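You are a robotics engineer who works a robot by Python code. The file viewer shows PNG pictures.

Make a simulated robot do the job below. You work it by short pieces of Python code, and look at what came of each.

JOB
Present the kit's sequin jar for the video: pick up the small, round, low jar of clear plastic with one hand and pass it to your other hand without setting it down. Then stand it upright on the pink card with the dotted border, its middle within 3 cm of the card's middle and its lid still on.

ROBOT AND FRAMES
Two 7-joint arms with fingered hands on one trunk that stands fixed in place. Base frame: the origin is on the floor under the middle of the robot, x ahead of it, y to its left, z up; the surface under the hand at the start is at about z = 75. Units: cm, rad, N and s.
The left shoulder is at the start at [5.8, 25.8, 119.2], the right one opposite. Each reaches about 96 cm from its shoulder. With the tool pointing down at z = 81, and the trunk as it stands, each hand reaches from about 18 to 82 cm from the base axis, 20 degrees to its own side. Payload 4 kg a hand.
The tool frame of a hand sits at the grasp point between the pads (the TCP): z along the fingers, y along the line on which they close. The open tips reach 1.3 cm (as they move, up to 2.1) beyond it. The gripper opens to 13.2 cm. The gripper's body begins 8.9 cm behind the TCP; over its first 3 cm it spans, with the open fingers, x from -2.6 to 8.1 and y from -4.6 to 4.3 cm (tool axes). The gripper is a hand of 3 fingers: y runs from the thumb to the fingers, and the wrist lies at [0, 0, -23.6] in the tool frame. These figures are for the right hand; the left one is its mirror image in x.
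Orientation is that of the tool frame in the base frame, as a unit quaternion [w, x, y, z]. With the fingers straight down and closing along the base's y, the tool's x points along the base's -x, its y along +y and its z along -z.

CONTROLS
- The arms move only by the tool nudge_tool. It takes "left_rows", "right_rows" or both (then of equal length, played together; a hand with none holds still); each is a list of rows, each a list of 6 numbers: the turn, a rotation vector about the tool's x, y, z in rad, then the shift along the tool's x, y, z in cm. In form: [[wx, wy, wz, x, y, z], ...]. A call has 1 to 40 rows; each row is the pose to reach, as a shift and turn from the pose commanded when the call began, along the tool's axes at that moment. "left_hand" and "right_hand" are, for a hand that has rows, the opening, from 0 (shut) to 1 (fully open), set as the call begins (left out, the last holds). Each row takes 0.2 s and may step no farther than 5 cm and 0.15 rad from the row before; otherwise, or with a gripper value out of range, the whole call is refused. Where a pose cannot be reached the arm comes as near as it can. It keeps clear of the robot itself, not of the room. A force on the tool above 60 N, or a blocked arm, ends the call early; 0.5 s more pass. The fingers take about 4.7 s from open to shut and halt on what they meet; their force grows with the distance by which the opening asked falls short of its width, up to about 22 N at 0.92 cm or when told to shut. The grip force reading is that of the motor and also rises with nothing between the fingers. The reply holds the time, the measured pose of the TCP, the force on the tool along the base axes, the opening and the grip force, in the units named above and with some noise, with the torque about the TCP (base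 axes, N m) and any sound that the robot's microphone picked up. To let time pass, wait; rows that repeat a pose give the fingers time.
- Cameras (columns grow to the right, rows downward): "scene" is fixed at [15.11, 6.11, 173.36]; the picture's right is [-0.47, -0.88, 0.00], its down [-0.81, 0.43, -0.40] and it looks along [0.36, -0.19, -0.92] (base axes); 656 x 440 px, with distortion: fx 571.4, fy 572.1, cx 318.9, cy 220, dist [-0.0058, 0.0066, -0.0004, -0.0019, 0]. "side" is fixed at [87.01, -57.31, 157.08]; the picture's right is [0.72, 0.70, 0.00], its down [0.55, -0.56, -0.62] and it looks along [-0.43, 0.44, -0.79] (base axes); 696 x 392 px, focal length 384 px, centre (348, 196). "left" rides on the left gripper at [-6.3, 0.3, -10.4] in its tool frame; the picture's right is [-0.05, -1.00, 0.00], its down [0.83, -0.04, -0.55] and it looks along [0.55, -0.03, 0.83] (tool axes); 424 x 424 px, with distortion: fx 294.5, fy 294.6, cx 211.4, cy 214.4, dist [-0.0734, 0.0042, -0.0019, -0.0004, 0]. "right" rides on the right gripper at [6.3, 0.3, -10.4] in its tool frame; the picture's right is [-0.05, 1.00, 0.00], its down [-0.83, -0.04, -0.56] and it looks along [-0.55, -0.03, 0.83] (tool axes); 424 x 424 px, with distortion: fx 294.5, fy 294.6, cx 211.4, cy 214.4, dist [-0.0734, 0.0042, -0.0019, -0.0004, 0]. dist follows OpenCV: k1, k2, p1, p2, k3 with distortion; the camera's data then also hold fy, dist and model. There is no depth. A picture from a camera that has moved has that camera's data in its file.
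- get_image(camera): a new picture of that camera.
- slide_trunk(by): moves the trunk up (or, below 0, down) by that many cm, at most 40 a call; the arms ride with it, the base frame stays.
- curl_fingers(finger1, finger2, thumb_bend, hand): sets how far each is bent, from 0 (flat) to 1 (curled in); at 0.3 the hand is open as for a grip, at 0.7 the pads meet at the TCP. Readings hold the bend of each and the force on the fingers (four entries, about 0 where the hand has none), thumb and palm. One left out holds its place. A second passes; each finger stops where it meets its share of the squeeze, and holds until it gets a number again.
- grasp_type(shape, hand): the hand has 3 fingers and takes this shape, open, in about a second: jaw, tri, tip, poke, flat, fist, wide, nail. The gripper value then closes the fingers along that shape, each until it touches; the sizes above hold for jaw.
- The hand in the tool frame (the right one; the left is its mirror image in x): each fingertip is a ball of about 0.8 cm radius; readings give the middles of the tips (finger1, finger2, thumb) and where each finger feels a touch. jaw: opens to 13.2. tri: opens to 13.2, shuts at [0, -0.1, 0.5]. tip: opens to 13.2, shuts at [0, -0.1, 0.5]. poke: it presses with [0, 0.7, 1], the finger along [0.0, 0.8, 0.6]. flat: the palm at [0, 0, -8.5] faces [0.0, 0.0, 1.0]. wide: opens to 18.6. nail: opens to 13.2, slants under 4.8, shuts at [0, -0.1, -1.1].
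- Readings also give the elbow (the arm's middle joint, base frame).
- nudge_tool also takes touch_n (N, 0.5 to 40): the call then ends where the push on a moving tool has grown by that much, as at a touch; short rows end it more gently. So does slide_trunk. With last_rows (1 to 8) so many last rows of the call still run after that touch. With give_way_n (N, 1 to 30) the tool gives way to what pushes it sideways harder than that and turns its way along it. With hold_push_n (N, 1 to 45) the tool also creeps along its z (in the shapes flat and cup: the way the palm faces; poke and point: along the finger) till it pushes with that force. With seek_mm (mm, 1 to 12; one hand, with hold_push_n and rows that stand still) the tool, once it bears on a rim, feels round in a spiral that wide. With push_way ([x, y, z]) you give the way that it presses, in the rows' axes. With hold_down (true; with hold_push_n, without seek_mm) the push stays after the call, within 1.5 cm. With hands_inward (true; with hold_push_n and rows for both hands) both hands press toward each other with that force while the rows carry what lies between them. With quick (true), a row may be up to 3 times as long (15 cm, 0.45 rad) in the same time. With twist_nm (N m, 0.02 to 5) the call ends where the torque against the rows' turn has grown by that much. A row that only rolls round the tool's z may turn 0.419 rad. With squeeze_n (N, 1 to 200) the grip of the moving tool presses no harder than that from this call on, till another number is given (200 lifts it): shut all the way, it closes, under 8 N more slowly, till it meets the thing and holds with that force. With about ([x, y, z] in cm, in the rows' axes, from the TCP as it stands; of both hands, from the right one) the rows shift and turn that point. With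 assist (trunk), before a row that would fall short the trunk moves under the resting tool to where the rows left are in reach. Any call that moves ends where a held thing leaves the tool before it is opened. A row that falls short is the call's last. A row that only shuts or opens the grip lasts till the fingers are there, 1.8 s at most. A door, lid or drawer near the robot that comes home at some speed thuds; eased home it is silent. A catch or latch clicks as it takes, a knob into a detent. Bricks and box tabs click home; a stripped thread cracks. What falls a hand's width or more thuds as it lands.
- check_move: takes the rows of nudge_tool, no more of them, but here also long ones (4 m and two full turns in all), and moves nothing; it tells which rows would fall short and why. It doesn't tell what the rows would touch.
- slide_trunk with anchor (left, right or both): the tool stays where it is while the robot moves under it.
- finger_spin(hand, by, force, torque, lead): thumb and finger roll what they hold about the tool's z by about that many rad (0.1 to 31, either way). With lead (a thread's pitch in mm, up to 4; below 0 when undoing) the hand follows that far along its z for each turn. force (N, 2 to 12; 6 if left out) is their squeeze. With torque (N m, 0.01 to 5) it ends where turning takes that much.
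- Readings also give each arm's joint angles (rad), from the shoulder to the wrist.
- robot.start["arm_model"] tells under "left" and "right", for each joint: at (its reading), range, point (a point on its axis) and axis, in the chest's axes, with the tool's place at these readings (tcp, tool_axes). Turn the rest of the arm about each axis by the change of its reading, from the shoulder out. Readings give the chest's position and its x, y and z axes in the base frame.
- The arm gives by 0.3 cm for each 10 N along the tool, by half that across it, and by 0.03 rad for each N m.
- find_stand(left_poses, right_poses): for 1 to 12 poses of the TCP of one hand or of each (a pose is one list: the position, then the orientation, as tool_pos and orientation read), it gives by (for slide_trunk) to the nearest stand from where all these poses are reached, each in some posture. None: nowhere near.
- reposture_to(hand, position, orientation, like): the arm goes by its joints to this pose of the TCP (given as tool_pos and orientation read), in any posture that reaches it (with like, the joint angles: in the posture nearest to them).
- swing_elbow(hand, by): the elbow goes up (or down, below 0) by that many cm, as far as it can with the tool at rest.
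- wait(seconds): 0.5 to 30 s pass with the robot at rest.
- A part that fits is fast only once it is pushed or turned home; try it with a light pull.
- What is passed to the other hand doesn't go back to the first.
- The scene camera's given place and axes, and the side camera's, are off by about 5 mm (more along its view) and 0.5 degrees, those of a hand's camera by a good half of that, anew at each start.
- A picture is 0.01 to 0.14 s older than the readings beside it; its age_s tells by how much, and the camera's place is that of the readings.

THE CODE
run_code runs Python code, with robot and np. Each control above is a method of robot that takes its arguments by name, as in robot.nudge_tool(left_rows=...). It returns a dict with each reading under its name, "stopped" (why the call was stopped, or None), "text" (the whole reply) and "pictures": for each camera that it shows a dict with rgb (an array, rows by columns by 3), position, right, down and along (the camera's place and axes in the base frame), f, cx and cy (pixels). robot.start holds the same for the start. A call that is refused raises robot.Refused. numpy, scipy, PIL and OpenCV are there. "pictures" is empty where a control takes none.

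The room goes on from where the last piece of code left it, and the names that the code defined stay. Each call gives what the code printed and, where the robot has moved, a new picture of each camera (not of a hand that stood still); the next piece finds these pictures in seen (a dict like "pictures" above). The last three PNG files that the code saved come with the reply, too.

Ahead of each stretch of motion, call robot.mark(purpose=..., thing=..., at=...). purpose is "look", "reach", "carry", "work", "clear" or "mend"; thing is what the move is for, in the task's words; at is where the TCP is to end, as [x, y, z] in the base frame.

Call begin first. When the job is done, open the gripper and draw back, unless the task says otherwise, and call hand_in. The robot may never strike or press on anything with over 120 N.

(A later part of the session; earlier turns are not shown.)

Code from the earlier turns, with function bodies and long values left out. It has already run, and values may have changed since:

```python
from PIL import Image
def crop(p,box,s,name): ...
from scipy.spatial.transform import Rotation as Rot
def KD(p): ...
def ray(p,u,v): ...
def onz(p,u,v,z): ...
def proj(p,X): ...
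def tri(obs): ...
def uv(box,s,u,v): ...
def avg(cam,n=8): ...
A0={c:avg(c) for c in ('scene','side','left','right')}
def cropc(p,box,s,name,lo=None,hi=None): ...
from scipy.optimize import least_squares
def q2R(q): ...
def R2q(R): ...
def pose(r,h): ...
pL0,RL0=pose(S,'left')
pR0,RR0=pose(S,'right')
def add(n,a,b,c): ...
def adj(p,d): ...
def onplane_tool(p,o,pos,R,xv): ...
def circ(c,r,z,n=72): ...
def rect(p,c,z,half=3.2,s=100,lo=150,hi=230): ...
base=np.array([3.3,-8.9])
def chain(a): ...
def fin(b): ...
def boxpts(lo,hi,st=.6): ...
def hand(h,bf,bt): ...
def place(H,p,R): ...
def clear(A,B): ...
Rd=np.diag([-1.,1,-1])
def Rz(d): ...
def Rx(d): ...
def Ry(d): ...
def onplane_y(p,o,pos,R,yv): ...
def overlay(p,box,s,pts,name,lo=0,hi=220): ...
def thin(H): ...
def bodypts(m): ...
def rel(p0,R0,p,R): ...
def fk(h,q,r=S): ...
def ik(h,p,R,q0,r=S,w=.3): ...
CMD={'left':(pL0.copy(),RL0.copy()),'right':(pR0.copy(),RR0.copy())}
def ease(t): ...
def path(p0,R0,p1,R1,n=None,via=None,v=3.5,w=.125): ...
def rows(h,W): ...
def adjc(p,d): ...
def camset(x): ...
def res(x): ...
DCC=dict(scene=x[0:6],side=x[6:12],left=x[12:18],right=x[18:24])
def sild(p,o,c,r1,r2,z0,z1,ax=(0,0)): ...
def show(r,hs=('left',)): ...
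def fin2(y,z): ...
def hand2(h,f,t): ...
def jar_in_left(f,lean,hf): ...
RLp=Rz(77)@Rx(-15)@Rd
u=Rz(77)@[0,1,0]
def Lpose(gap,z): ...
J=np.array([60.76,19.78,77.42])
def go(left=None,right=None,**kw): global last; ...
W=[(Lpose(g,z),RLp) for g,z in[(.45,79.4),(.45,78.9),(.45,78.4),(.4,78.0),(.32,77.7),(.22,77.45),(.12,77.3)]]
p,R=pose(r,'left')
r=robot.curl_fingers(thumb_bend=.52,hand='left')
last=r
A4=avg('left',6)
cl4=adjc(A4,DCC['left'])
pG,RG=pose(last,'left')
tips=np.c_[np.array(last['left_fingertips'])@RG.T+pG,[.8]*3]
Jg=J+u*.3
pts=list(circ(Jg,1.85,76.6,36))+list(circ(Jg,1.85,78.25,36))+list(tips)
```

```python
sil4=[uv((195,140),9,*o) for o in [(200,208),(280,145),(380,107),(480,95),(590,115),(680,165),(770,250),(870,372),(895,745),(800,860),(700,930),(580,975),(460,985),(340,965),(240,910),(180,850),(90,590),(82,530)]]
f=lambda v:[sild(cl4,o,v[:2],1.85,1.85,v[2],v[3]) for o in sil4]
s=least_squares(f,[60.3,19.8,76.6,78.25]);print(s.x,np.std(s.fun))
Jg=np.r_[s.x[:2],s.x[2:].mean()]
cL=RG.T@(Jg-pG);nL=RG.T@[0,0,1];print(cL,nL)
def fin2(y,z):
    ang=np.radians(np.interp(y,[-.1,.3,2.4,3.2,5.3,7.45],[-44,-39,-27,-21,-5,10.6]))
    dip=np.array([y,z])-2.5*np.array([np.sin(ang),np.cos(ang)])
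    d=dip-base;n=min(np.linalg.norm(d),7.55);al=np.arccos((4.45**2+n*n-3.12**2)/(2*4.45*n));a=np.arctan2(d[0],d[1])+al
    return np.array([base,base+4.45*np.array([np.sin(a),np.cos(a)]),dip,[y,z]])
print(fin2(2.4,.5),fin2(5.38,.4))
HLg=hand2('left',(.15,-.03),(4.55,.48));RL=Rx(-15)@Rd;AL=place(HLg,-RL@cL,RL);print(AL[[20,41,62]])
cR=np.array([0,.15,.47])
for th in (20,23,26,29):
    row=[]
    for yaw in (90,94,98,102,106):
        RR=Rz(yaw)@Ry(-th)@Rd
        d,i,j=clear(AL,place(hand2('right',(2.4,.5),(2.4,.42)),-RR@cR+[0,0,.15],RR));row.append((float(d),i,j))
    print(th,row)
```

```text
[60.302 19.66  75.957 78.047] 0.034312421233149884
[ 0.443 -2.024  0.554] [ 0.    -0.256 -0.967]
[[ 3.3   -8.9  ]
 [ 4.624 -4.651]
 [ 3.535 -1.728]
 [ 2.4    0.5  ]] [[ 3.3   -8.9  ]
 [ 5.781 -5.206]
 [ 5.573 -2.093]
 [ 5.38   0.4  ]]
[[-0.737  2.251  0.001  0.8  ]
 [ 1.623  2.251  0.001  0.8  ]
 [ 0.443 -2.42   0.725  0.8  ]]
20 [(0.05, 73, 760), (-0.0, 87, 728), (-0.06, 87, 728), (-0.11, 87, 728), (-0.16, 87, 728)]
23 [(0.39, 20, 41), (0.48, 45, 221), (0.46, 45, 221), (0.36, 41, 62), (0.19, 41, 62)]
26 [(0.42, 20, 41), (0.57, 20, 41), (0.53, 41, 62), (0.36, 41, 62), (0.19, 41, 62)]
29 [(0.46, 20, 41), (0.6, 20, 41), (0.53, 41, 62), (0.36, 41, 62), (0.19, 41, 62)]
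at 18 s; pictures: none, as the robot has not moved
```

```python
cL=RG.T@(np.array([60.29,20.02,77.42])-pG);print(cL)
AL=place(HLg,-RL@cL,RL);print(AL[[20,41,62]])
def jarclear(H,c=np.zeros(3),r=1.86,h=.9):
    q=H[:,:3]-c;a=np.hypot(q[:,0],q[:,1])-r;b=np.abs(q[:,2])-h
    return round(float((np.hypot(np.maximum(a,0),np.maximum(b,0))+np.minimum(np.maximum(a,b),0)-H[:,3]).min()),2)
RR=Rz(96)@Ry(-25)@Rd
for op in (3.3,3.8):
  HRo=hand2('right',(op,.5),(op+.1,.42))
  for el in (0,25,45,65):
    d=Rz(6)@[0,-np.cos(np.radians(el)),np.sin(np.radians(el))]
    print(op,el,[(float(clear(AL,place(HRo,-RR@cR+d*s,RR))[0]),jarclear(place(HRo,-RR@cR+d*s,RR))) for s in (0,1,2,3,4,6)])
print('closed',clear(AL,place(hand2('right',(2.4,.5),(2.4,.42)),-RR@cR,RR)))
Hc=np.array([54,-10,86.]);az=-18
RLh=Rz(az)@RL;RRh=Rz(az)@RR;dap=Rz(az+6)@[0,-np.cos(np.radians(45)),np.sin(np.radians(45))]
pLh=Hc-RLh@cL;pRpre=Hc-RRh@cR+dap*6
p0=CMD['left'][0];lift=[(p0+[0,0,z],RLp) for z in(.4,1.2,2.4)]
WL=lift+path(lift[-1][0],RLp,pLh,RLh,n=22,via=[p0+[0,0,12],pLh+[0,10,0]])
WL=[(p+[0,0,0],R) for p,R in WL]
WR=path(*CMD['right'],pRpre,RRh,n=25,via=[pRpre+dap*8])
print(robot.check_move(left_rows=rows('left',WL),right_rows=rows('right',WR))['text'])
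HRo=hand2('right',(3.6,.5),(3.7,.42));HRw=hand2('right',(7.4,.5),(7.45,.42))
print([float(min(clear(place(HLg,*a),place(HRo,*b))[0],clear(place(HLg,*a),place(HRw,*b))[0])) for a,b in zip(WL,WR)])
print(np.array([p for p,_ in WL]))
```

```text
[ 0.095 -2.04   0.126]
[[-1.085  2.156 -0.417  0.8  ]
 [ 1.275  2.156 -0.417  0.8  ]
 [ 0.095 -2.516  0.307  0.8  ]]
3.3 0 [(0.79, 0.66), (1.48, 0.49), (1.54, 0.62), (1.41, 1.03), (1.39, 1.63), (2.22, 3.18)]
3.3 25 [(0.79, 0.66), (1.46, 0.49), (1.4, 0.64), (1.33, 1.09), (1.2, 1.73), (1.78, 3.3)]
3.3 45 [(0.79, 0.66), (1.48, 0.54), (1.32, 0.84), (1.35, 1.43), (1.17, 2.17), (1.21, 3.82)]
3.3 65 [(0.79, 0.66), (1.53, 0.64), (1.32, 1.06), (1.2, 1.63), (1.17, 2.4), (1.04, 4.16)]
3.8 0 [(0.79, 1.14), (1.48, 0.99), (2.02, 1.1), (1.9, 1.46), (1.88, 2.01), (2.62, 3.46)]
3.8 25 [(0.79, 1.14), (1.73, 0.99), (1.89, 1.11), (1.82, 1.5), (1.7, 2.08), (2.2, 3.57)]
3.8 45 [(0.79, 1.14), (1.79, 1.03), (1.81, 1.26), (1.84, 1.77), (1.66, 2.45), (1.69, 4.03)]
3.8 65 [(0.79, 1.14), (1.58, 1.11), (1.81, 1.47), (1.7, 1.99), (1.66, 2.69), (1.53, 4.37)]
closed (np.float64(0.43), 20, 41)
every row is in reach
left fingertips at the last pose, as now bent (base frame): [[55.7, -8.3, 85.5], [53.4, -7.5, 85.5], [53.1, -12.3, 86.2]]
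right fingertips at the last pose, as now bent (base frame): [[45.8, -13.6, 89.9], [46.2, -11.5, 90.9], [60.6, -15.7, 90.5]]
[42.63, 42.15, 41.45, 40.64, 39.79, 38.9, 37.97, 36.76, 35.38, 33.46, 31.04, 28.16, 25.15, 21.79, 18.51, 15.42, 12.52, 9.55, 7.01, 4.94, 3.39, 2.37, 1.8, 1.56, 1.5]
[[58.375 20.384 77.481]
 [58.375 20.384 78.281]
 [58.375 20.384 79.481]
 [58.374 20.382 79.653]
 [58.369 20.354 80.131]
 [58.347 20.245 80.843]
 [58.296 19.98  81.704]
 [58.201 19.485 82.627]
 [58.053 18.697 83.532]
 [57.846 17.575 84.352]
 [57.581 16.102 85.04 ]
 [57.266 14.296 85.569]
 [56.914 12.2   85.932]
 [56.542  9.88  86.137]
 [56.171  7.421 86.21 ]
 [55.819  4.918 86.181]
 [55.504  2.463 86.088]
 [55.239  0.146 85.965]
 [55.032 -1.961 85.841]
 [54.883 -3.8   85.736]
 [54.788 -5.334 85.662]
 [54.737 -6.541 85.618]
 [54.716 -7.412 85.599]
 [54.71  -7.943 85.594]
 [54.71  -8.124 85.593]]
at 21 s; pictures: scene, side
```

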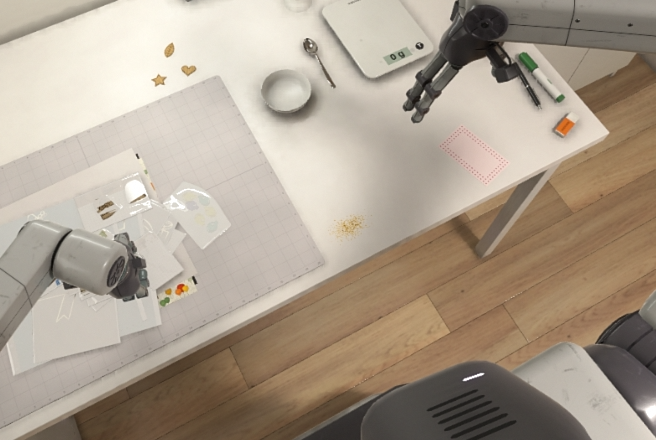

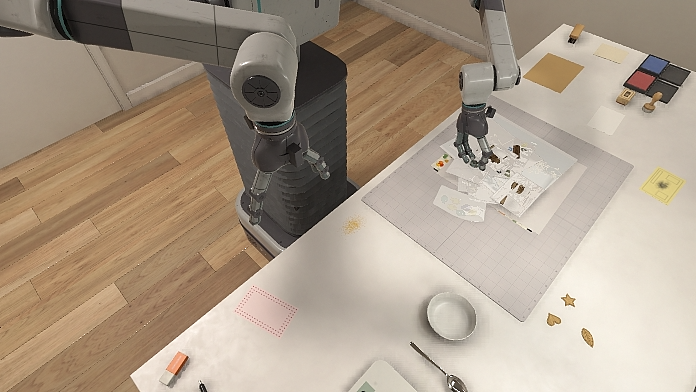

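```python
RR=Rz(98)@Ry(-25)@Rd;RRh=Rz(az)@RR
dap=Rz(az+8)@[0,-np.cos(np.radians(20)),np.sin(np.radians(20))]
pRpre=Hc-RRh@cR+dap*7.5
n=26
Wp=path(p0,RLp,pLh,RLh,n=n,via=[p0+[0,0,9],p0+[0,0,11],pLh+[0,10,0]])
rv=Rot.from_matrix(RLp.T@RLh).as_rotvec()
WL=[(p,RLp@Rot.from_rotvec(rv*ease(max(0,(i+1-4)/(n-4)))).as_matrix()) for i,(p,_) in enumerate(Wp)]
WR=path(*CMD['right'],pRpre,RRh,n=n,via=[pRpre+dap*10])
print(min(float(min(clear(place(HLg,*a),place(HRo,*b))[0],clear(place(HLg,*a),place(HRw,*b))[0])) for a,b in zip(WL,WR)),np.linalg.norm(np.diff([p for p,_ in WL],axis=0),axis=1).max())
ck=robot.check_move(left_rows=rows('left',WL+[WL[-1]]),right_rows=rows('right',WR+[(Hc-RRh@cR,RRh)]))['text'];print(ck)
if ck.startswith('every'):
    robot.mark(purpose='carry',thing='sequin jar',at=[float(v) for v in pLh])
    r=go(left=WL,right=WR,right_hand=.46)
    print(pLh,pRpre)
```

```text
3.02 2.4962283134278587
every row is in reach
left fingertips at the last pose, as now bent (base frame): [[55.7, -8.3, 85.5], [53.4, -7.5, 85.5], [53.1, -12.3, 86.2]]
right fingertips at the last pose, as now bent (base frame): [[46.7, -9.7, 85.7], [47.0, -7.6, 86.7], [61.5, -11.3, 86.3]]
t 29.8 stopped None
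left_tool_pos: [54.57, -8.0, 85.43]
left_orientation: [-0.019, 0.155, 0.979, -0.13]
left_contact_force: [0.3, 1.1, -0.2]
left_ft_torque: [0.02, 0.02, 0.01]
left_opening: 3.24
left_finger_force: 8.4
left_shape: fingers
left_bend: [0.74, 0.74, 0.5]
left_finger forces: [4.5, 4.3, 0.0, 0.0, 8.0, 0.0]
left_fingertips: [[-1.15, 0.05, -0.06], [1.28, 0.22, 0.0], [0.03, -4.5, 0.54]]
left_touch: [[-0.99, -0.38, -0.01], [0.91, -0.36, -0.02], [0.05, -3.85, 0.28]]
left_joint angles: [1.513, 0.246, -1.581, 1.241, -1.532, 1.281, -0.922]
left_elbow: [38.75, 30.89, 112.12]
right_tool_pos: [52.96, -17.03, 89.21]
right_orientation: [0.165, -0.626, 0.75, 0.14]
right_contact_force: [-0.5, 0.8, 0.8]
right_ft_torque: [-0.02, 0.03, 0.02]
right_opening: 6.04
right_finger_force: 0.1
right_shape: jaw
right_bend: [0.52, 0.52, 0.52]
right_finger forces: [0.0, 0.0, 0.0, 0.0, 0.0, 0.0]
right_fingertips: [[1.2, 3.85, 0.54], [-1.25, 3.77, 0.55], [0.02, -3.89, 0.47]]
right_joint angles: [-0.913, 2.234, 0.798, 2.126, 1.862, -0.705, -2.011]
right_elbow: [26.79, -51.27, 128.45]
left joints allow a turn about the tool's z of: [1.92, -3.84]
right joints allow a turn about the tool's z of: [5.236, -1.047]
[54.71  -8.124 85.593] [ 52.889 -17.162  88.991]
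at 30 s; pictures: scene, right, left, side
```

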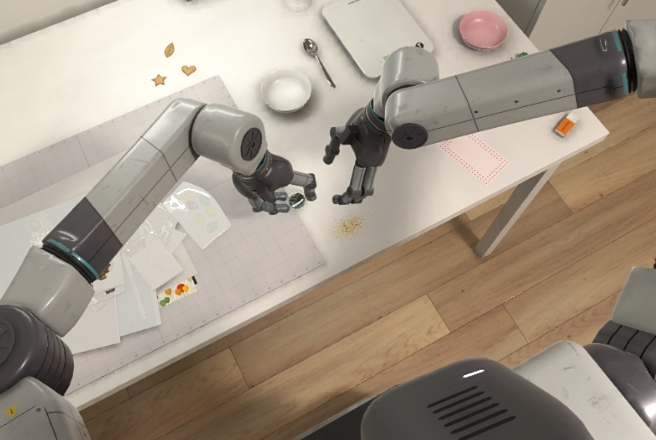

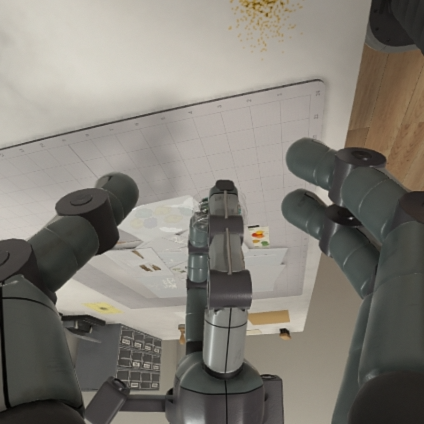

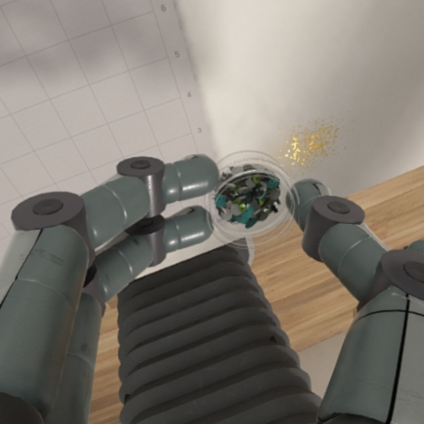

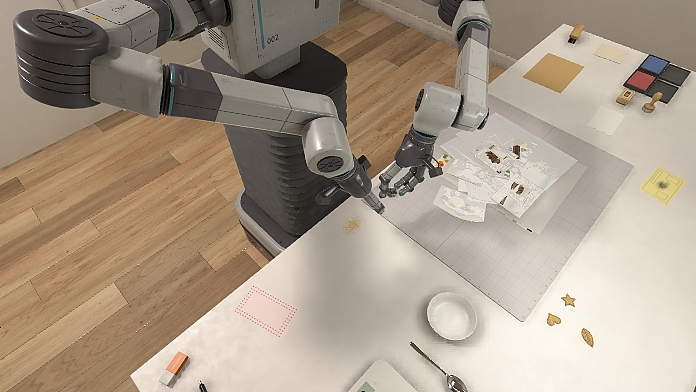

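```python
A5={c:adjc(avg(c,4),DCC[c]) for c in('left','right','scene','side')}
pl,Rl=pose(last,'left');pr,Rr=pose(last,'right')
Jc=pl+Rl@cL;print(Jc,Rl@nL)
def jarpts(c,r=1.85,h=.83): return list(circ(c,r,c[2]-h,36))+list(circ(c,r,c[2]+h,36))
HRn=hand2('right',(3.81,.52),(3.89,.45))
pts=jarpts(Jc)+list(place(HLg[:63][6::7],pl,Rl))+list(place(HRn[:63][6::7],pr,Rr))
overlay(A5['right'],(70,120,370,330),4,pts,'a.png',0,200)
a=overlay(A5['left'],(180,130,340,270),5,pts,None,40,220);b=cropc(A5['right'],(180,165,260,245),9,None,0,200)[:700]
Image.fromarray(np.hstack([a,b])).save('b.png')
a=overlay(A5['scene'],(240,130,380,230),6,pts,None,0,240);b=overlay(A5['side'],(340,135,450,235),6,pts,None,0,240)
Image.fromarray(np.hstack([a,b])).save('c.png')
```

```text
[53.86  -9.875 85.84 ] [-0.001  0.006  1.   ]
at 30 s; pictures: a.png, b.png, c.png
```

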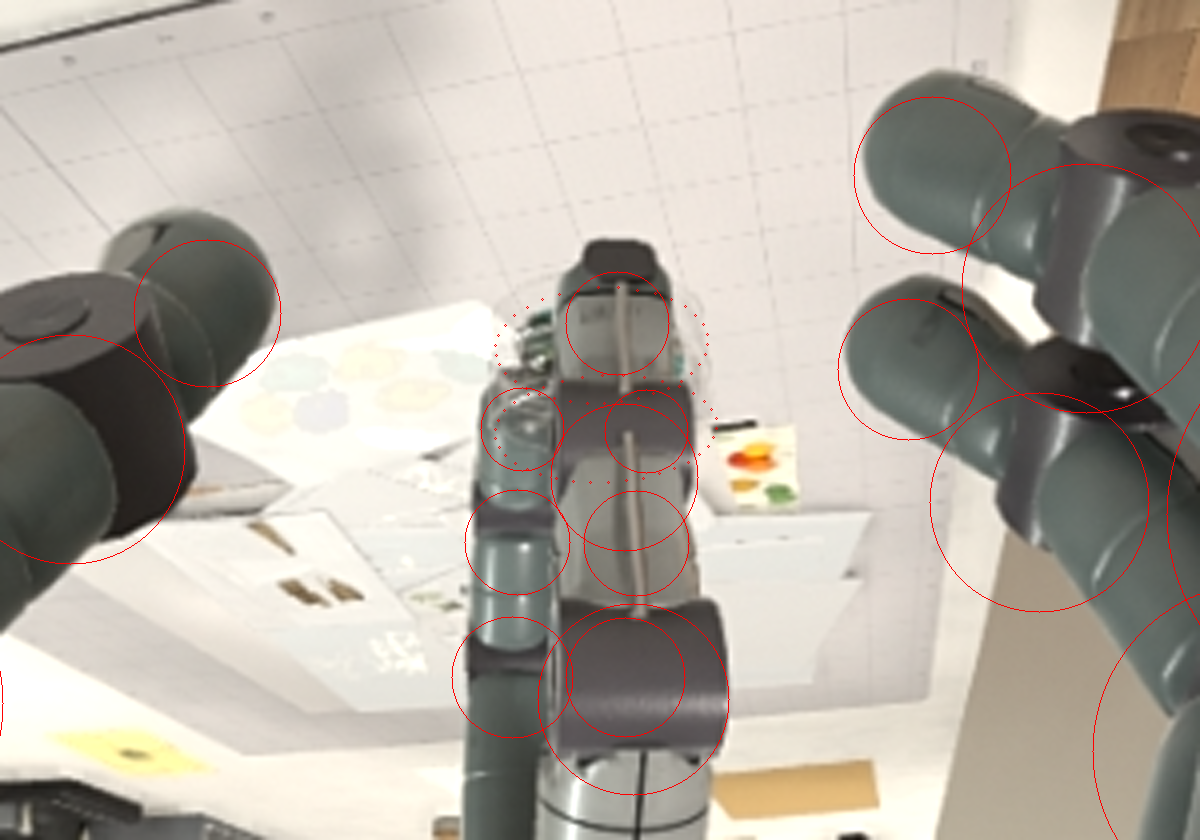

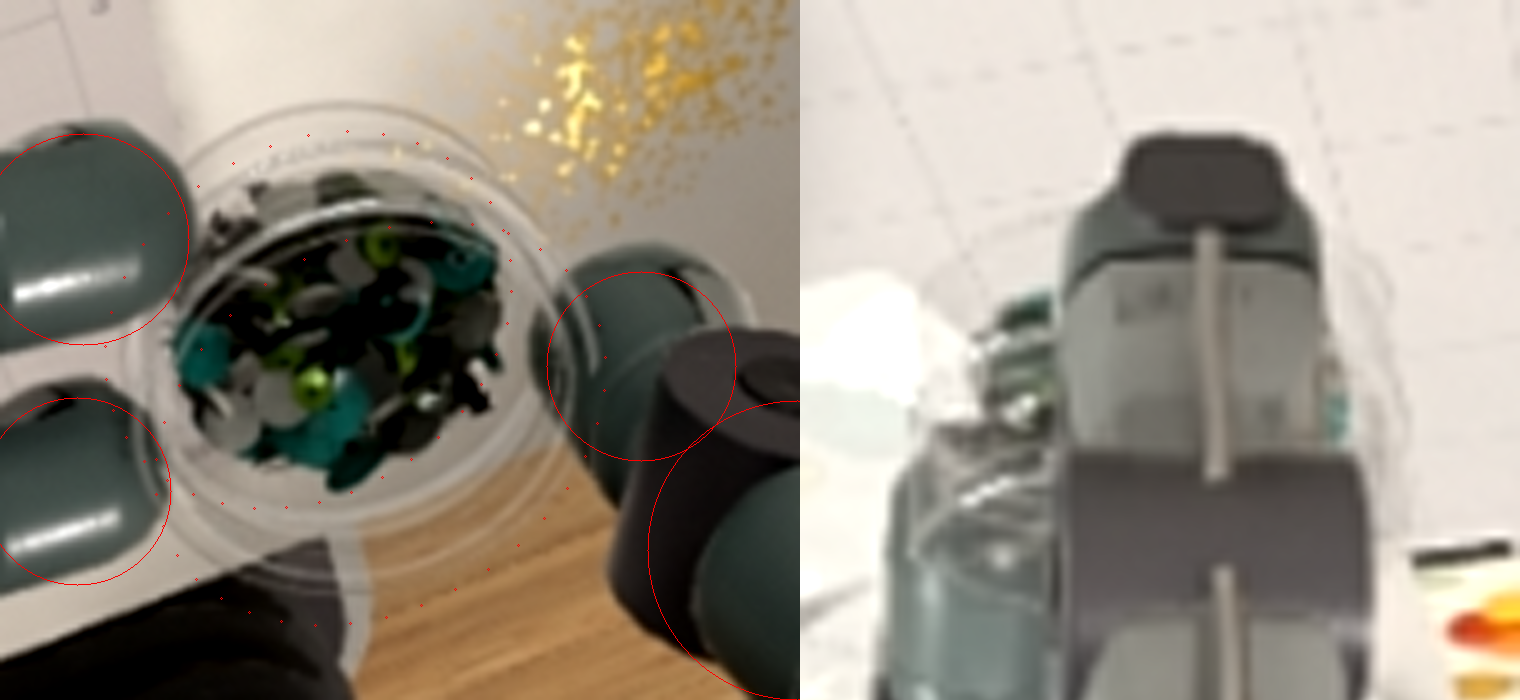

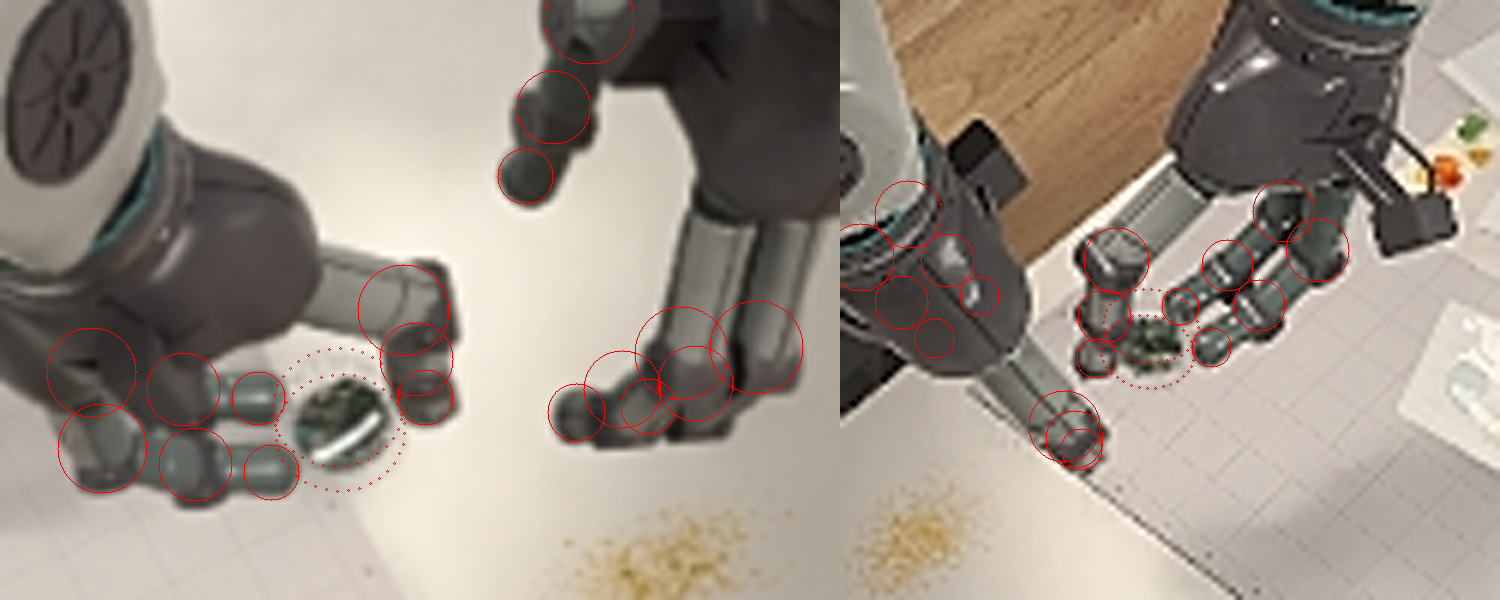

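```python
def brk(h):
    m=1 if h=='right' else -1
    return np.array([[m*x_,y_,z_,0] for x_ in(-4.5,-2.8) for y_ in(-.8,.8) for z_ in np.linspace(-13.8,-10.4,8)])
pts=list(place(brk('right'),pr,Rr))+list(place(brk('left'),pl,Rl))
for z_,r_ in[(-14,3.7),(-17,3.8),(-22,5.7)]:
    pts+=list(place(np.c_[circ((0,0),r_,z_,40),np.zeros(40)],pl,Rl))+list(place(np.c_[circ((0,0),r_,z_,40),np.zeros(40)],pr,Rr))
overlay(A5['side'],(295,75,475,225),6,pts,'a.png',0,200)
overlay(A5['scene'],(185,40,445,225),5,pts,'b.png',0,200)
overlay(A5['right'],(70,290,320,424),4,pts,'c.png',0,200)
for th in (22,23.5,25):
    RRh=Rz(az+98)@Ry(-th)@Rd;pRg=Jc+[0,0,.05]-RRh@cR
    Aa=place(HLg,pl,Rl);Bb=place(hand2('right',(2.45,.5),(2.45,.45)),pRg,RRh)
    print(th,clear(Aa,Bb),clear(Aa[63:],Bb[63:]),clear(Aa[:63],Bb[63:]),Bb[[20,41,62],:3]-Jc)
```

```text
22 (np.float64(0.38), 94, 728) (np.float64(0.38), 31, 665) (np.float64(0.59), 44, 158) [[-2.453 -0.667 -0.42 ]
 [-2.073  1.488  0.464]
 [ 2.559 -0.459  0.069]]
23.5 (np.float64(0.54), 20, 41) (np.float64(0.66), 31, 665) (np.float64(0.71), 45, 158) [[-2.451 -0.655 -0.448]
 [-2.075  1.477  0.493]
 [ 2.559 -0.459  0.068]]
25 (np.float64(0.56), 20, 41) (np.float64(0.94), 31, 665) (np.float64(0.83), 45, 158) [[-2.449 -0.641 -0.476]
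 [-2.077  1.465  0.522]
 [ 2.559 -0.46   0.068]]
at 30 s; pictures: a.png, b.png, c.png
```

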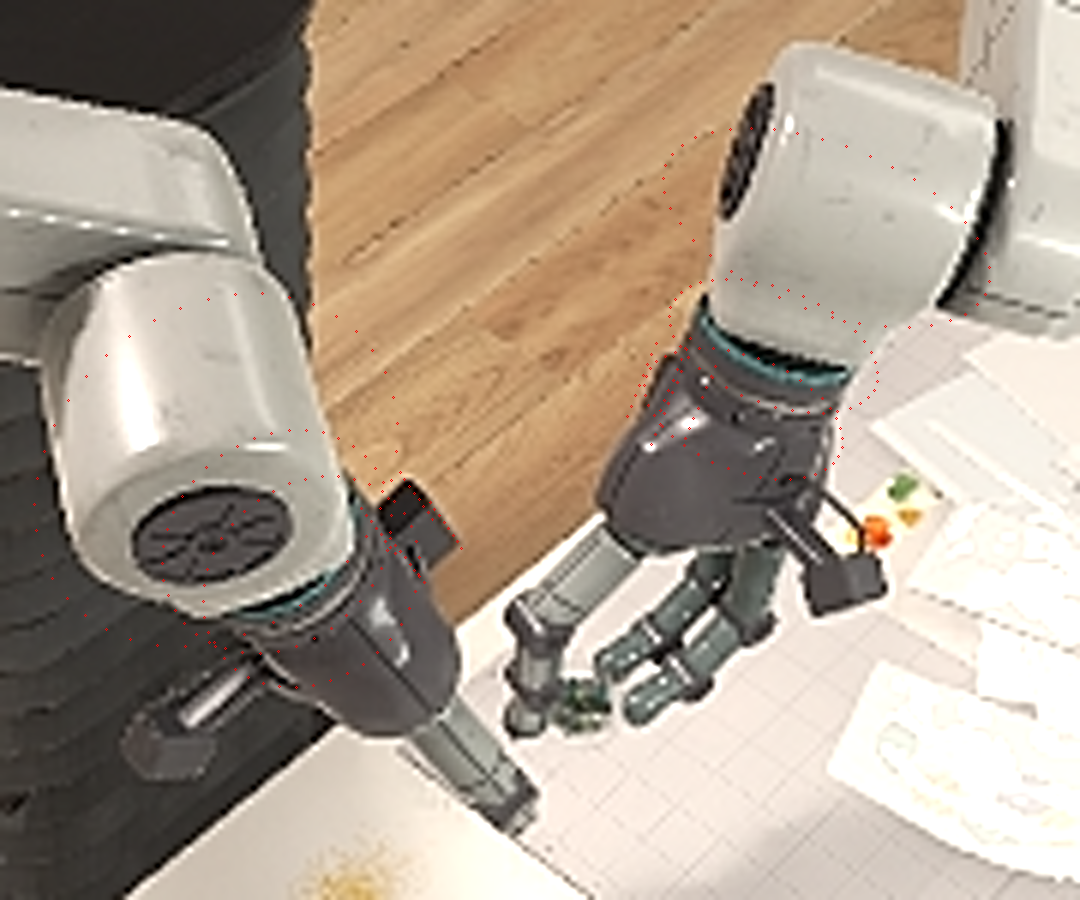

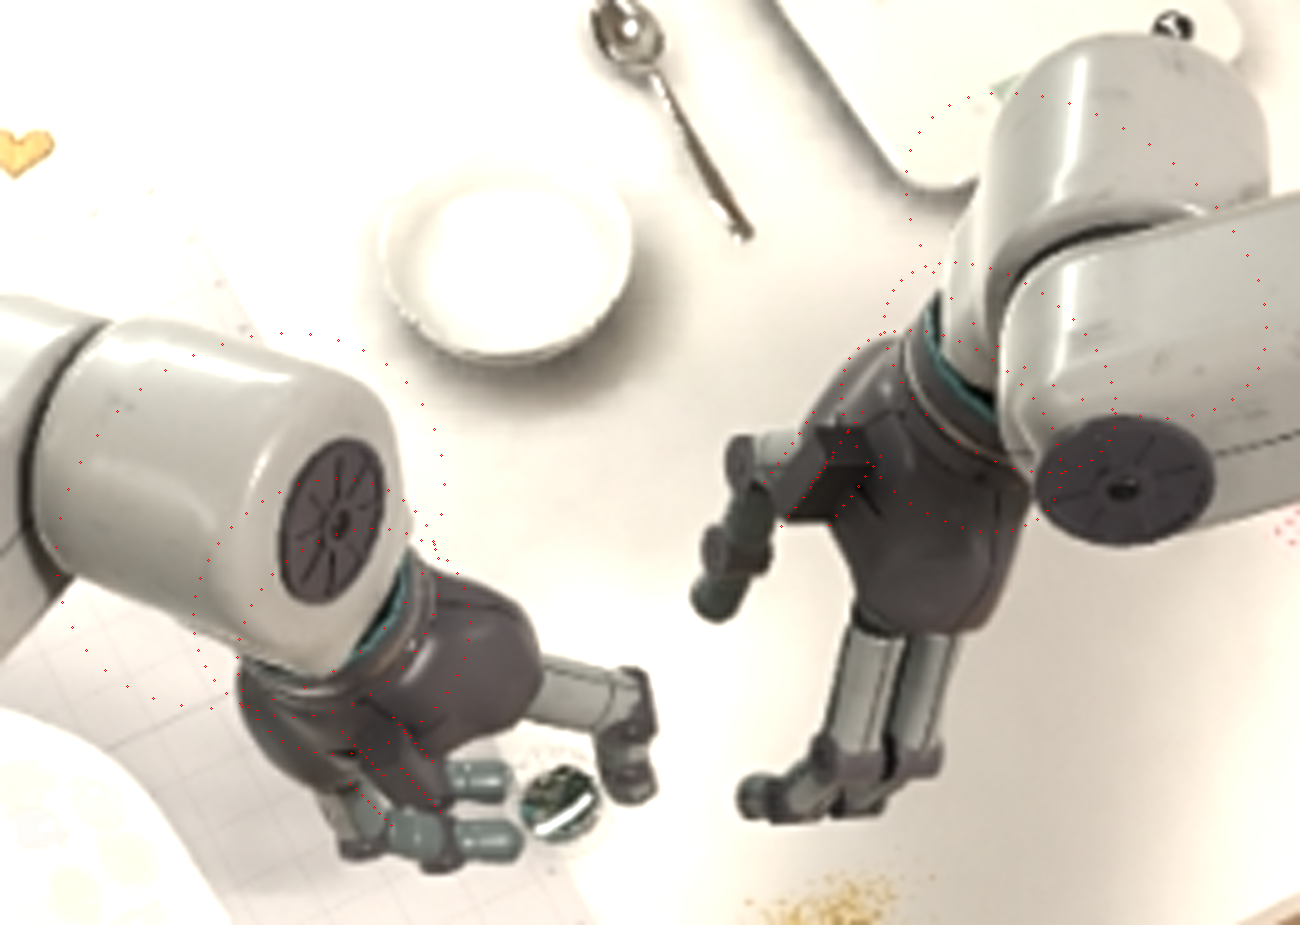

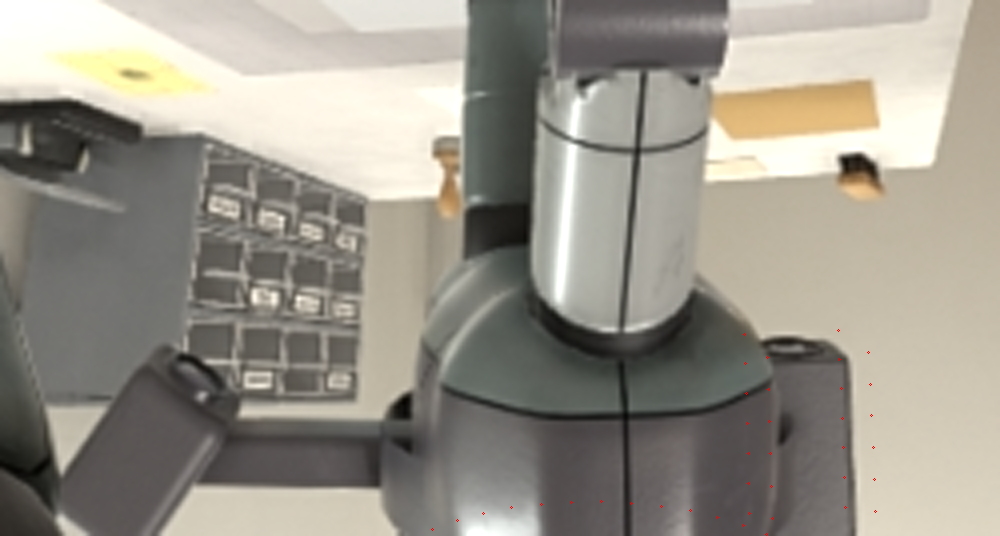

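```python
cL=np.array([.03,-2.04,.16]);Jc=pl+Rl@cL
RRh=Rz(az+97)@Ry(-25)@Rd;pRg=Jc+[0,0,.08]-RRh@cR
robot.mark(purpose='reach',thing='sequin jar',at=[float(v) for v in pRg])
W=path(*CMD['right'],pRg,RRh,n=14)
print([float(clear(place(HLg,pl,Rl),place(HRn,*w))[0]) for w in W])
r=go(right=W,touch_n=4);show(r,('left',))
pl,Rl=pose(r,'left');pr,Rr=pose(r,'right');Jc=pl+Rl@cL
print(pRg,pr+Rr@cR-Jc)
```

```text
[3.05, 2.83, 2.52, 2.17, 1.85, 1.61, 1.53, 1.63, 1.77, 1.75, 1.67, 1.23, 0.95, 0.85]
t 33.8 stopped None
right_tool_pos: [54.08, -9.95, 86.55]
right_orientation: [0.168, -0.619, 0.755, 0.135]
right_contact_force: [-0.4, 0.4, 0.3]
right_ft_torque: [-0.02, 0.02, 0.01]
right_opening: 6.04
right_finger_force: 0.1
right_shape: jaw
right_bend: [0.52, 0.52, 0.52]
right_finger forces: [0.0, 0.1, 0.1, 0.1, 0.0, 0.0]
right_fingertips: [[1.2, 3.85, 0.54], [-1.25, 3.77, 0.55], [0.02, -3.89, 0.47]]
right_joint angles: [-0.997, 2.45, 0.808, 2.066, 1.765, -0.576, -1.799]
right_elbow: [31.99, -45.52, 128.81]
right joints allow a turn about the tool's z of: [4.887, -1.222]
t 33.8 stopped None
left_tool_pos: [54.57, -7.99, 85.43]
left_orientation: [-0.019, 0.155, 0.979, -0.13]
left_contact_force: [-0.1, -0.3, -0.9]
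left_ft_torque: [-0.02, 0.02, 0.0]
left_opening: 3.24
left_finger_force: 8.1
left_shape: fingers
left_bend: [0.74, 0.74, 0.5]
left_finger forces: [4.6, 4.4, 0.0, 0.0, 8.0, 0.0]
left_fingertips: [[-1.15, 0.05, -0.06], [1.28, 0.22, 0.0], [0.03, -4.5, 0.54]]
left_touch: [[-0.85, -0.42, 0.04], [0.84, -0.39, 0.09], [0.0, -3.83, 0.19]]
left_joint angles: [1.513, 0.246, -1.581, 1.241, -1.534, 1.281, -0.92]
left_elbow: [38.75, 30.89, 112.12]
[ 54.029 -10.127  86.313] [0.054 0.167 0.316]
at 34 s; pictures: scene, right, side
```

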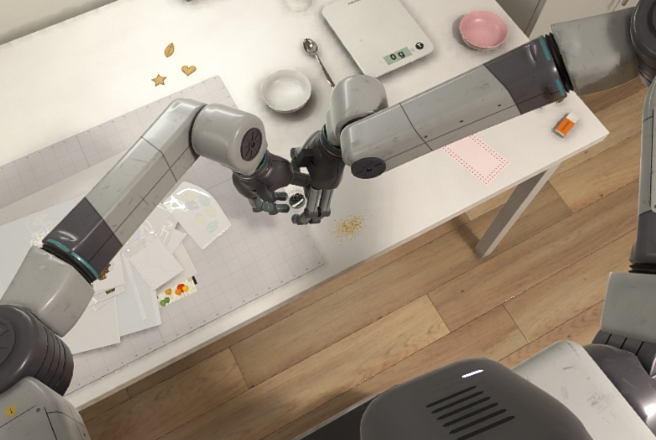

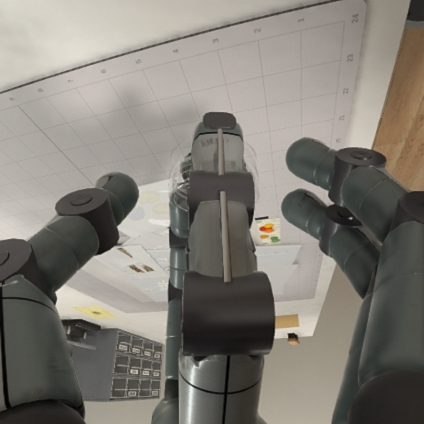

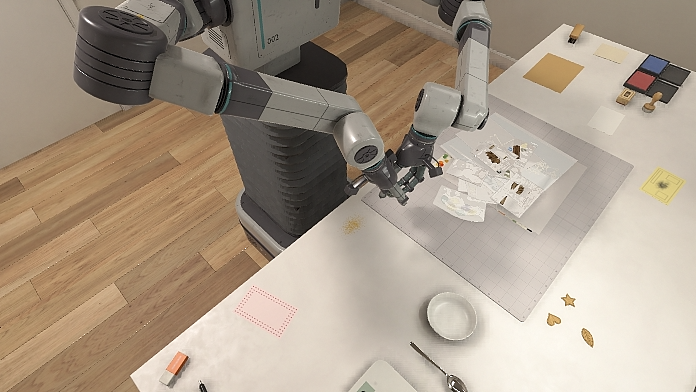

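```python
A6r={c:avg(c,4) for c in('left','right','scene')};A6={c:adjc(A6r[c],DCC[c]) for c in A6r}
pts=jarpts(Jc)+list(place(HLg[[20,41,62]],pl,Rl))+list(place(HRn[[20,41,62]],pr,Rr))
overlay(A6['right'],(70,90,370,300),4,pts,'a.png',0,200)
overlay(A6['left'],(130,20,380,330),4,pts,'b.png',0,220)
overlay(A6['scene'],(240,130,360,235),9,pts,'c.png',0,200);
```

```text
at 34 s; pictures: a.png, b.png, c.png
```

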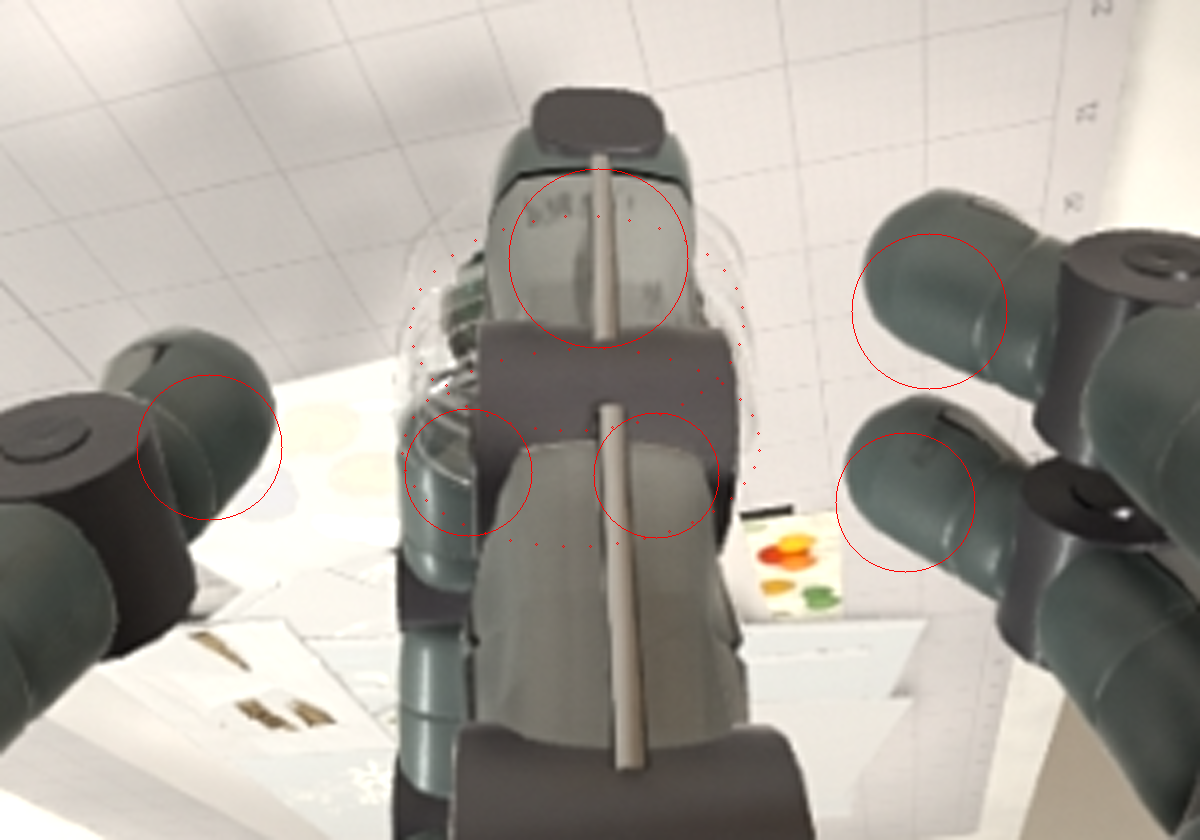

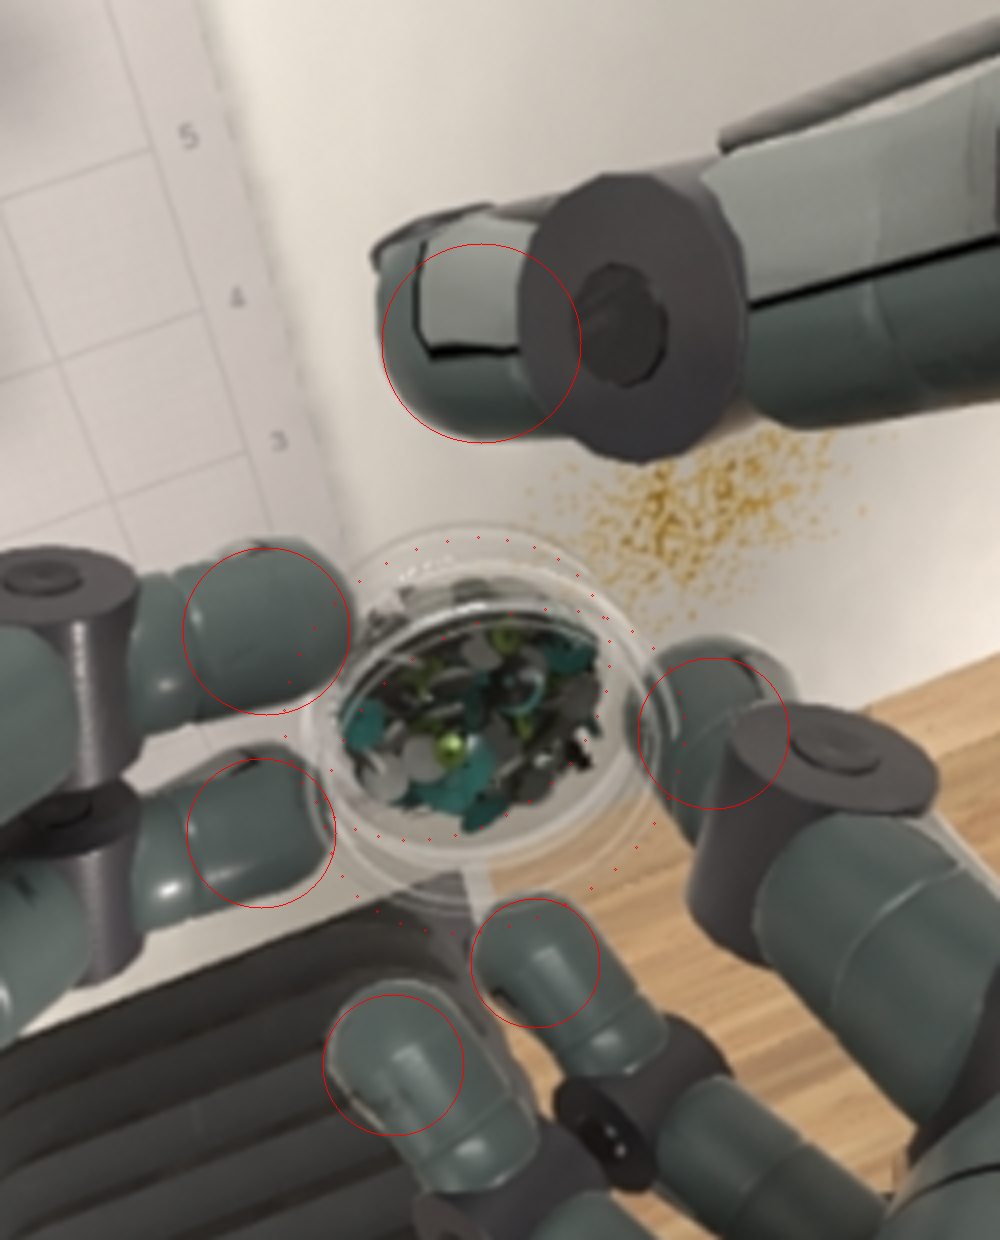

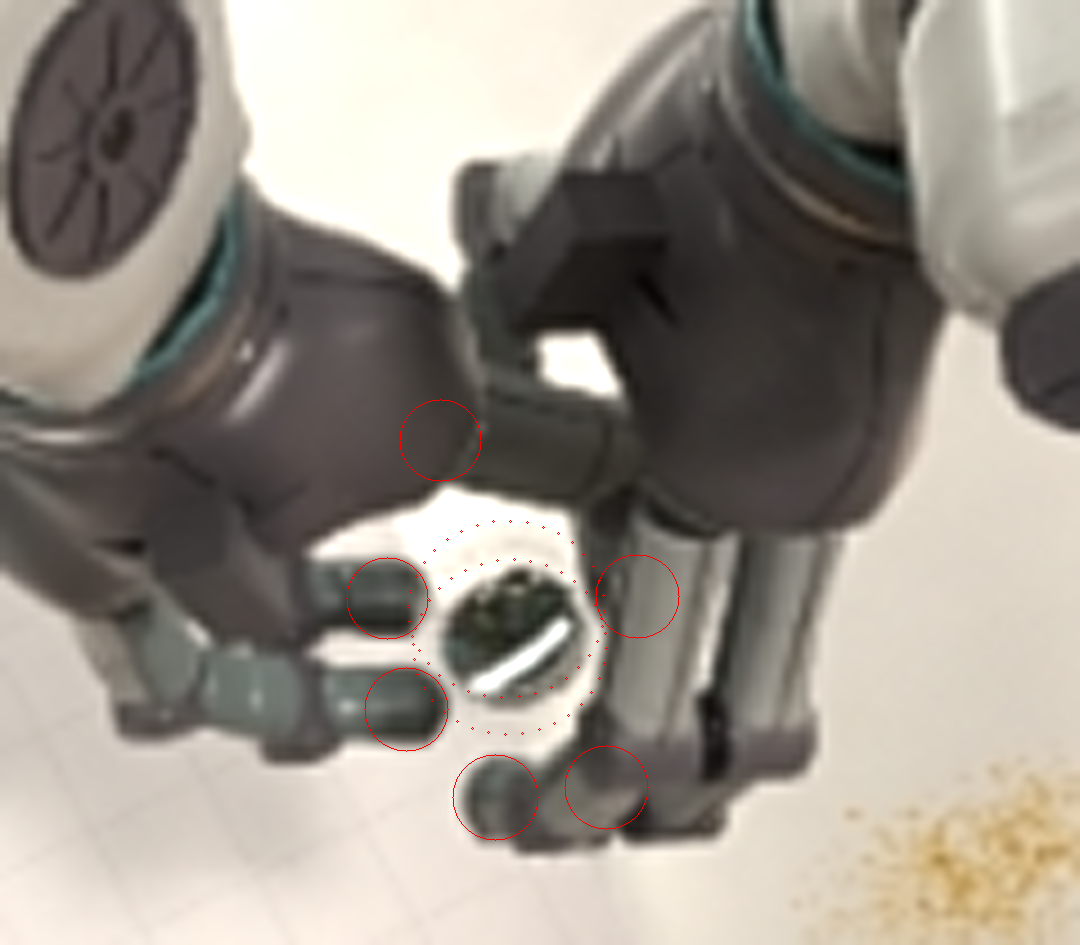

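```python
def camM(p): return np.array([p['right'],p['down'],p['along']]).T
MOUNT={h:(R_.T@(A0[h]['position']-p_),R_.T@camM(A0[h])) for h,p_,R_ in(('left',pL0,RL0),('right',pR0,RR0))}
def toolfrom(p,h):
    R_=camM(p)@MOUNT[h][1].T;return p['position']-R_@MOUNT[h][0],R_
pr2,Rr2=toolfrom(A6r['right'],'right');pl2,Rl2=toolfrom(A6r['left'],'left')
print(pr2,pr,pl2,pl,MOUNT['right'][0],MOUNT['left'][0]);print(pr2+Rr2@cR-(pl2+Rl2@cL))
print('tips tri',tri([(A6['left'],*uv((130,20),4,480,338)),(A6['right'],*uv((70,90),4,200,412))]),tri([(A6['left'],*uv((130,20),4,535,957)),(A6['right'],*uv((70,90),4,940,275))]),tri([(A6['left'],*uv((130,20),4,397,1052)),(A6['right'],*uv((70,90),4,915,468))]))
print(place(HRn[[62,20,41]],pr2,Rr2)[:,:3])
silL=[uv((130,20),4,*o) for o in[(345,578),(400,538),(470,523),(540,537),(600,580),(650,635),(640,850),(590,882),(520,905),(450,912),(380,895),(325,850),(298,730)]]
silR=[uv((70,90),4,*o) for o in[(480,196),(440,218),(410,255),(397,310),(392,380),(700,203),(735,240),(750,285),(757,350)]]
for ax in(0,1):
    f=lambda v:[sild(A6[k],o,v[:2],v[2],v[2],v[3],v[4],v[5:7]*ax) for k,Sx in(('left',silL),('right',silR)) for o in Sx]+list(v[5:7]*.3)
    s=least_squares(f,[*Jc[:2],1.85,85,86.7,0,0]);print(s.x,np.std(s.fun))
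print(Jc)
cropc(A6['right'],(155,115,275,235),8,'a.png',130,200);
```

```text
[ 53.983 -10.363  86.397] [54.08 -9.95 86.55] [54.687 -7.998 85.285] [54.57 -7.99 85.43] [  6.01    0.242 -10.398] [ -6.289   0.23  -10.433]
[-0.162 -0.238  0.315]
tips tri (array([ 57.93, -10.69,  85.82]), [0.08, 0.08]) (array([ 49.98, -10.14,  85.24]), [0.04, 0.04]) (array([50.42, -8.05, 86.22]), [0.02, 0.02])
[[ 57.837 -10.936  86.003]
 [ 50.082 -10.46   85.417]
 [ 50.496  -8.357  86.403]]
[ 53.871 -10.064   1.907  84.622  86.386   0.      0.   ] 0.06665100378105729
[ 53.868 -10.056   1.901  84.551  86.33   -0.109   0.049] 0.05268536954574942
[53.92  -9.894 85.807]
at 34 s; pictures: a.png
```

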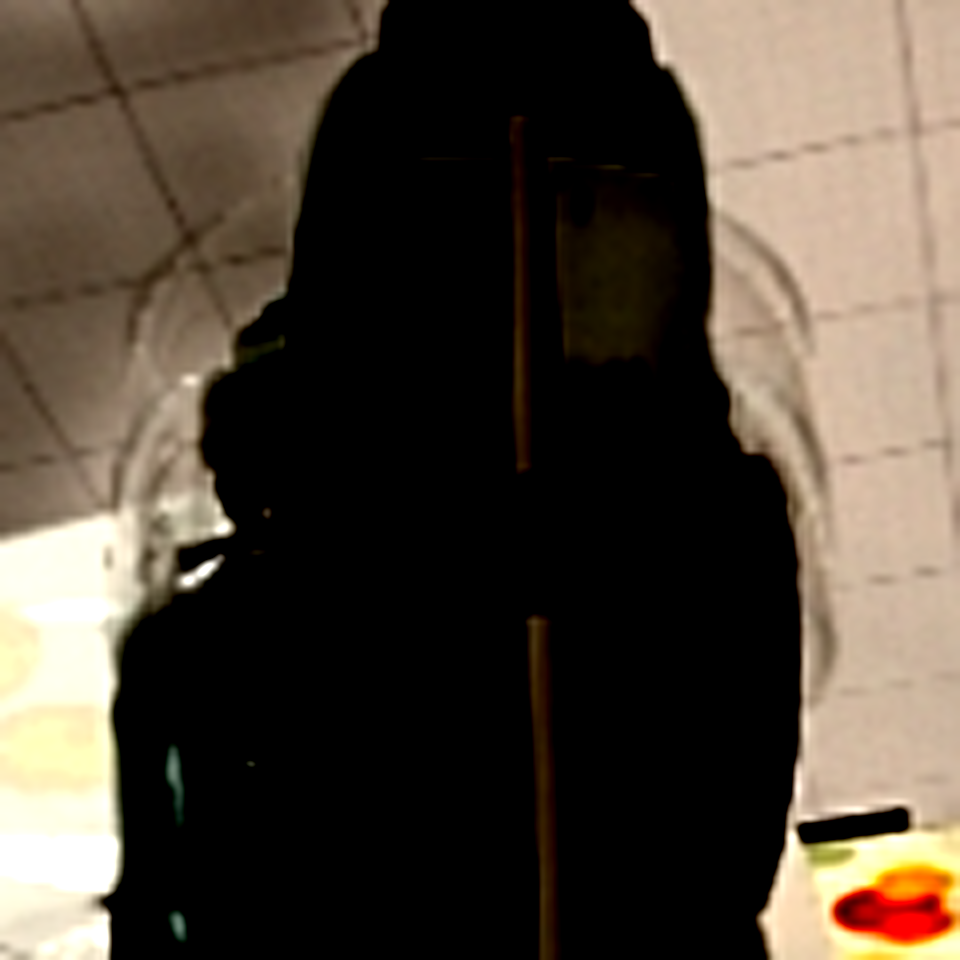

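```python
pRg=CMD['right'][0]+[-.04,-.18,-.18]
robot.mark(purpose='reach',thing='sequin jar',at=[float(v) for v in pRg])
r=go(right=[(pRg,RRh)]*7,right_hand=0,squeeze_n=7);show(r,('left',))
```

```text
t 35.6 stopped None
right_tool_pos: [53.99, -10.11, 86.44]
right_orientation: [0.168, -0.619, 0.755, 0.135]
right_contact_force: [0.5, -0.3, 0.2]
right_mean force: [0.18, -0.13, 0.14]
right_ft_torque: [0.01, -0.01, 0.03]
right_opening: 2.93
right_finger_force: 6.9
right_shape: jaw
right_bend: [0.61, 0.6, 0.61]
right_finger forces: [3.0, 3.8, 0.1, 0.0, 7.1, 0.1]
right_fingertips: [[1.21, 2.38, 0.48], [-1.21, 2.5, 0.56], [0.04, -2.42, 0.43]]
right_touch: [[0.92, 1.83, 0.71], [-0.99, 1.93, 0.47], [0.01, -1.69, 0.36]]
right_joint angles: [-0.998, 2.447, 0.805, 2.068, 1.761, -0.574, -1.801]
right_elbow: [31.63, -45.77, 128.65]
right joints allow a turn about the tool's z of: [4.887, -1.222]
t 35.6 stopped None
left_tool_pos: [54.56, -8.0, 85.44]
left_orientation: [-0.019, 0.155, 0.979, -0.13]
left_contact_force: [-0.1, -0.1, 0.9]
left_mean force: [-0.09, -0.14, -0.17]
left_ft_torque: [-0.03, -0.02, -0.01]
left_opening: 3.24
left_finger_force: 8.8
left_shape: fingers
left_bend: [0.74, 0.74, 0.5]
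left_finger forces: [4.3, 4.3, 0.1, 0.0, 8.1, 0.0]
left_fingertips: [[-1.15, 0.05, -0.06], [1.28, 0.22, 0.0], [0.03, -4.5, 0.54]]
left_touch: [[-0.87, -0.45, 0.02], [0.85, -0.28, 0.0], [0.01, -3.81, 0.22]]
left_joint angles: [1.513, 0.246, -1.581, 1.243, -1.534, 1.281, -0.922]
left_elbow: [38.75, 30.89, 112.12]
at 36 s; pictures: scene, right, side
```

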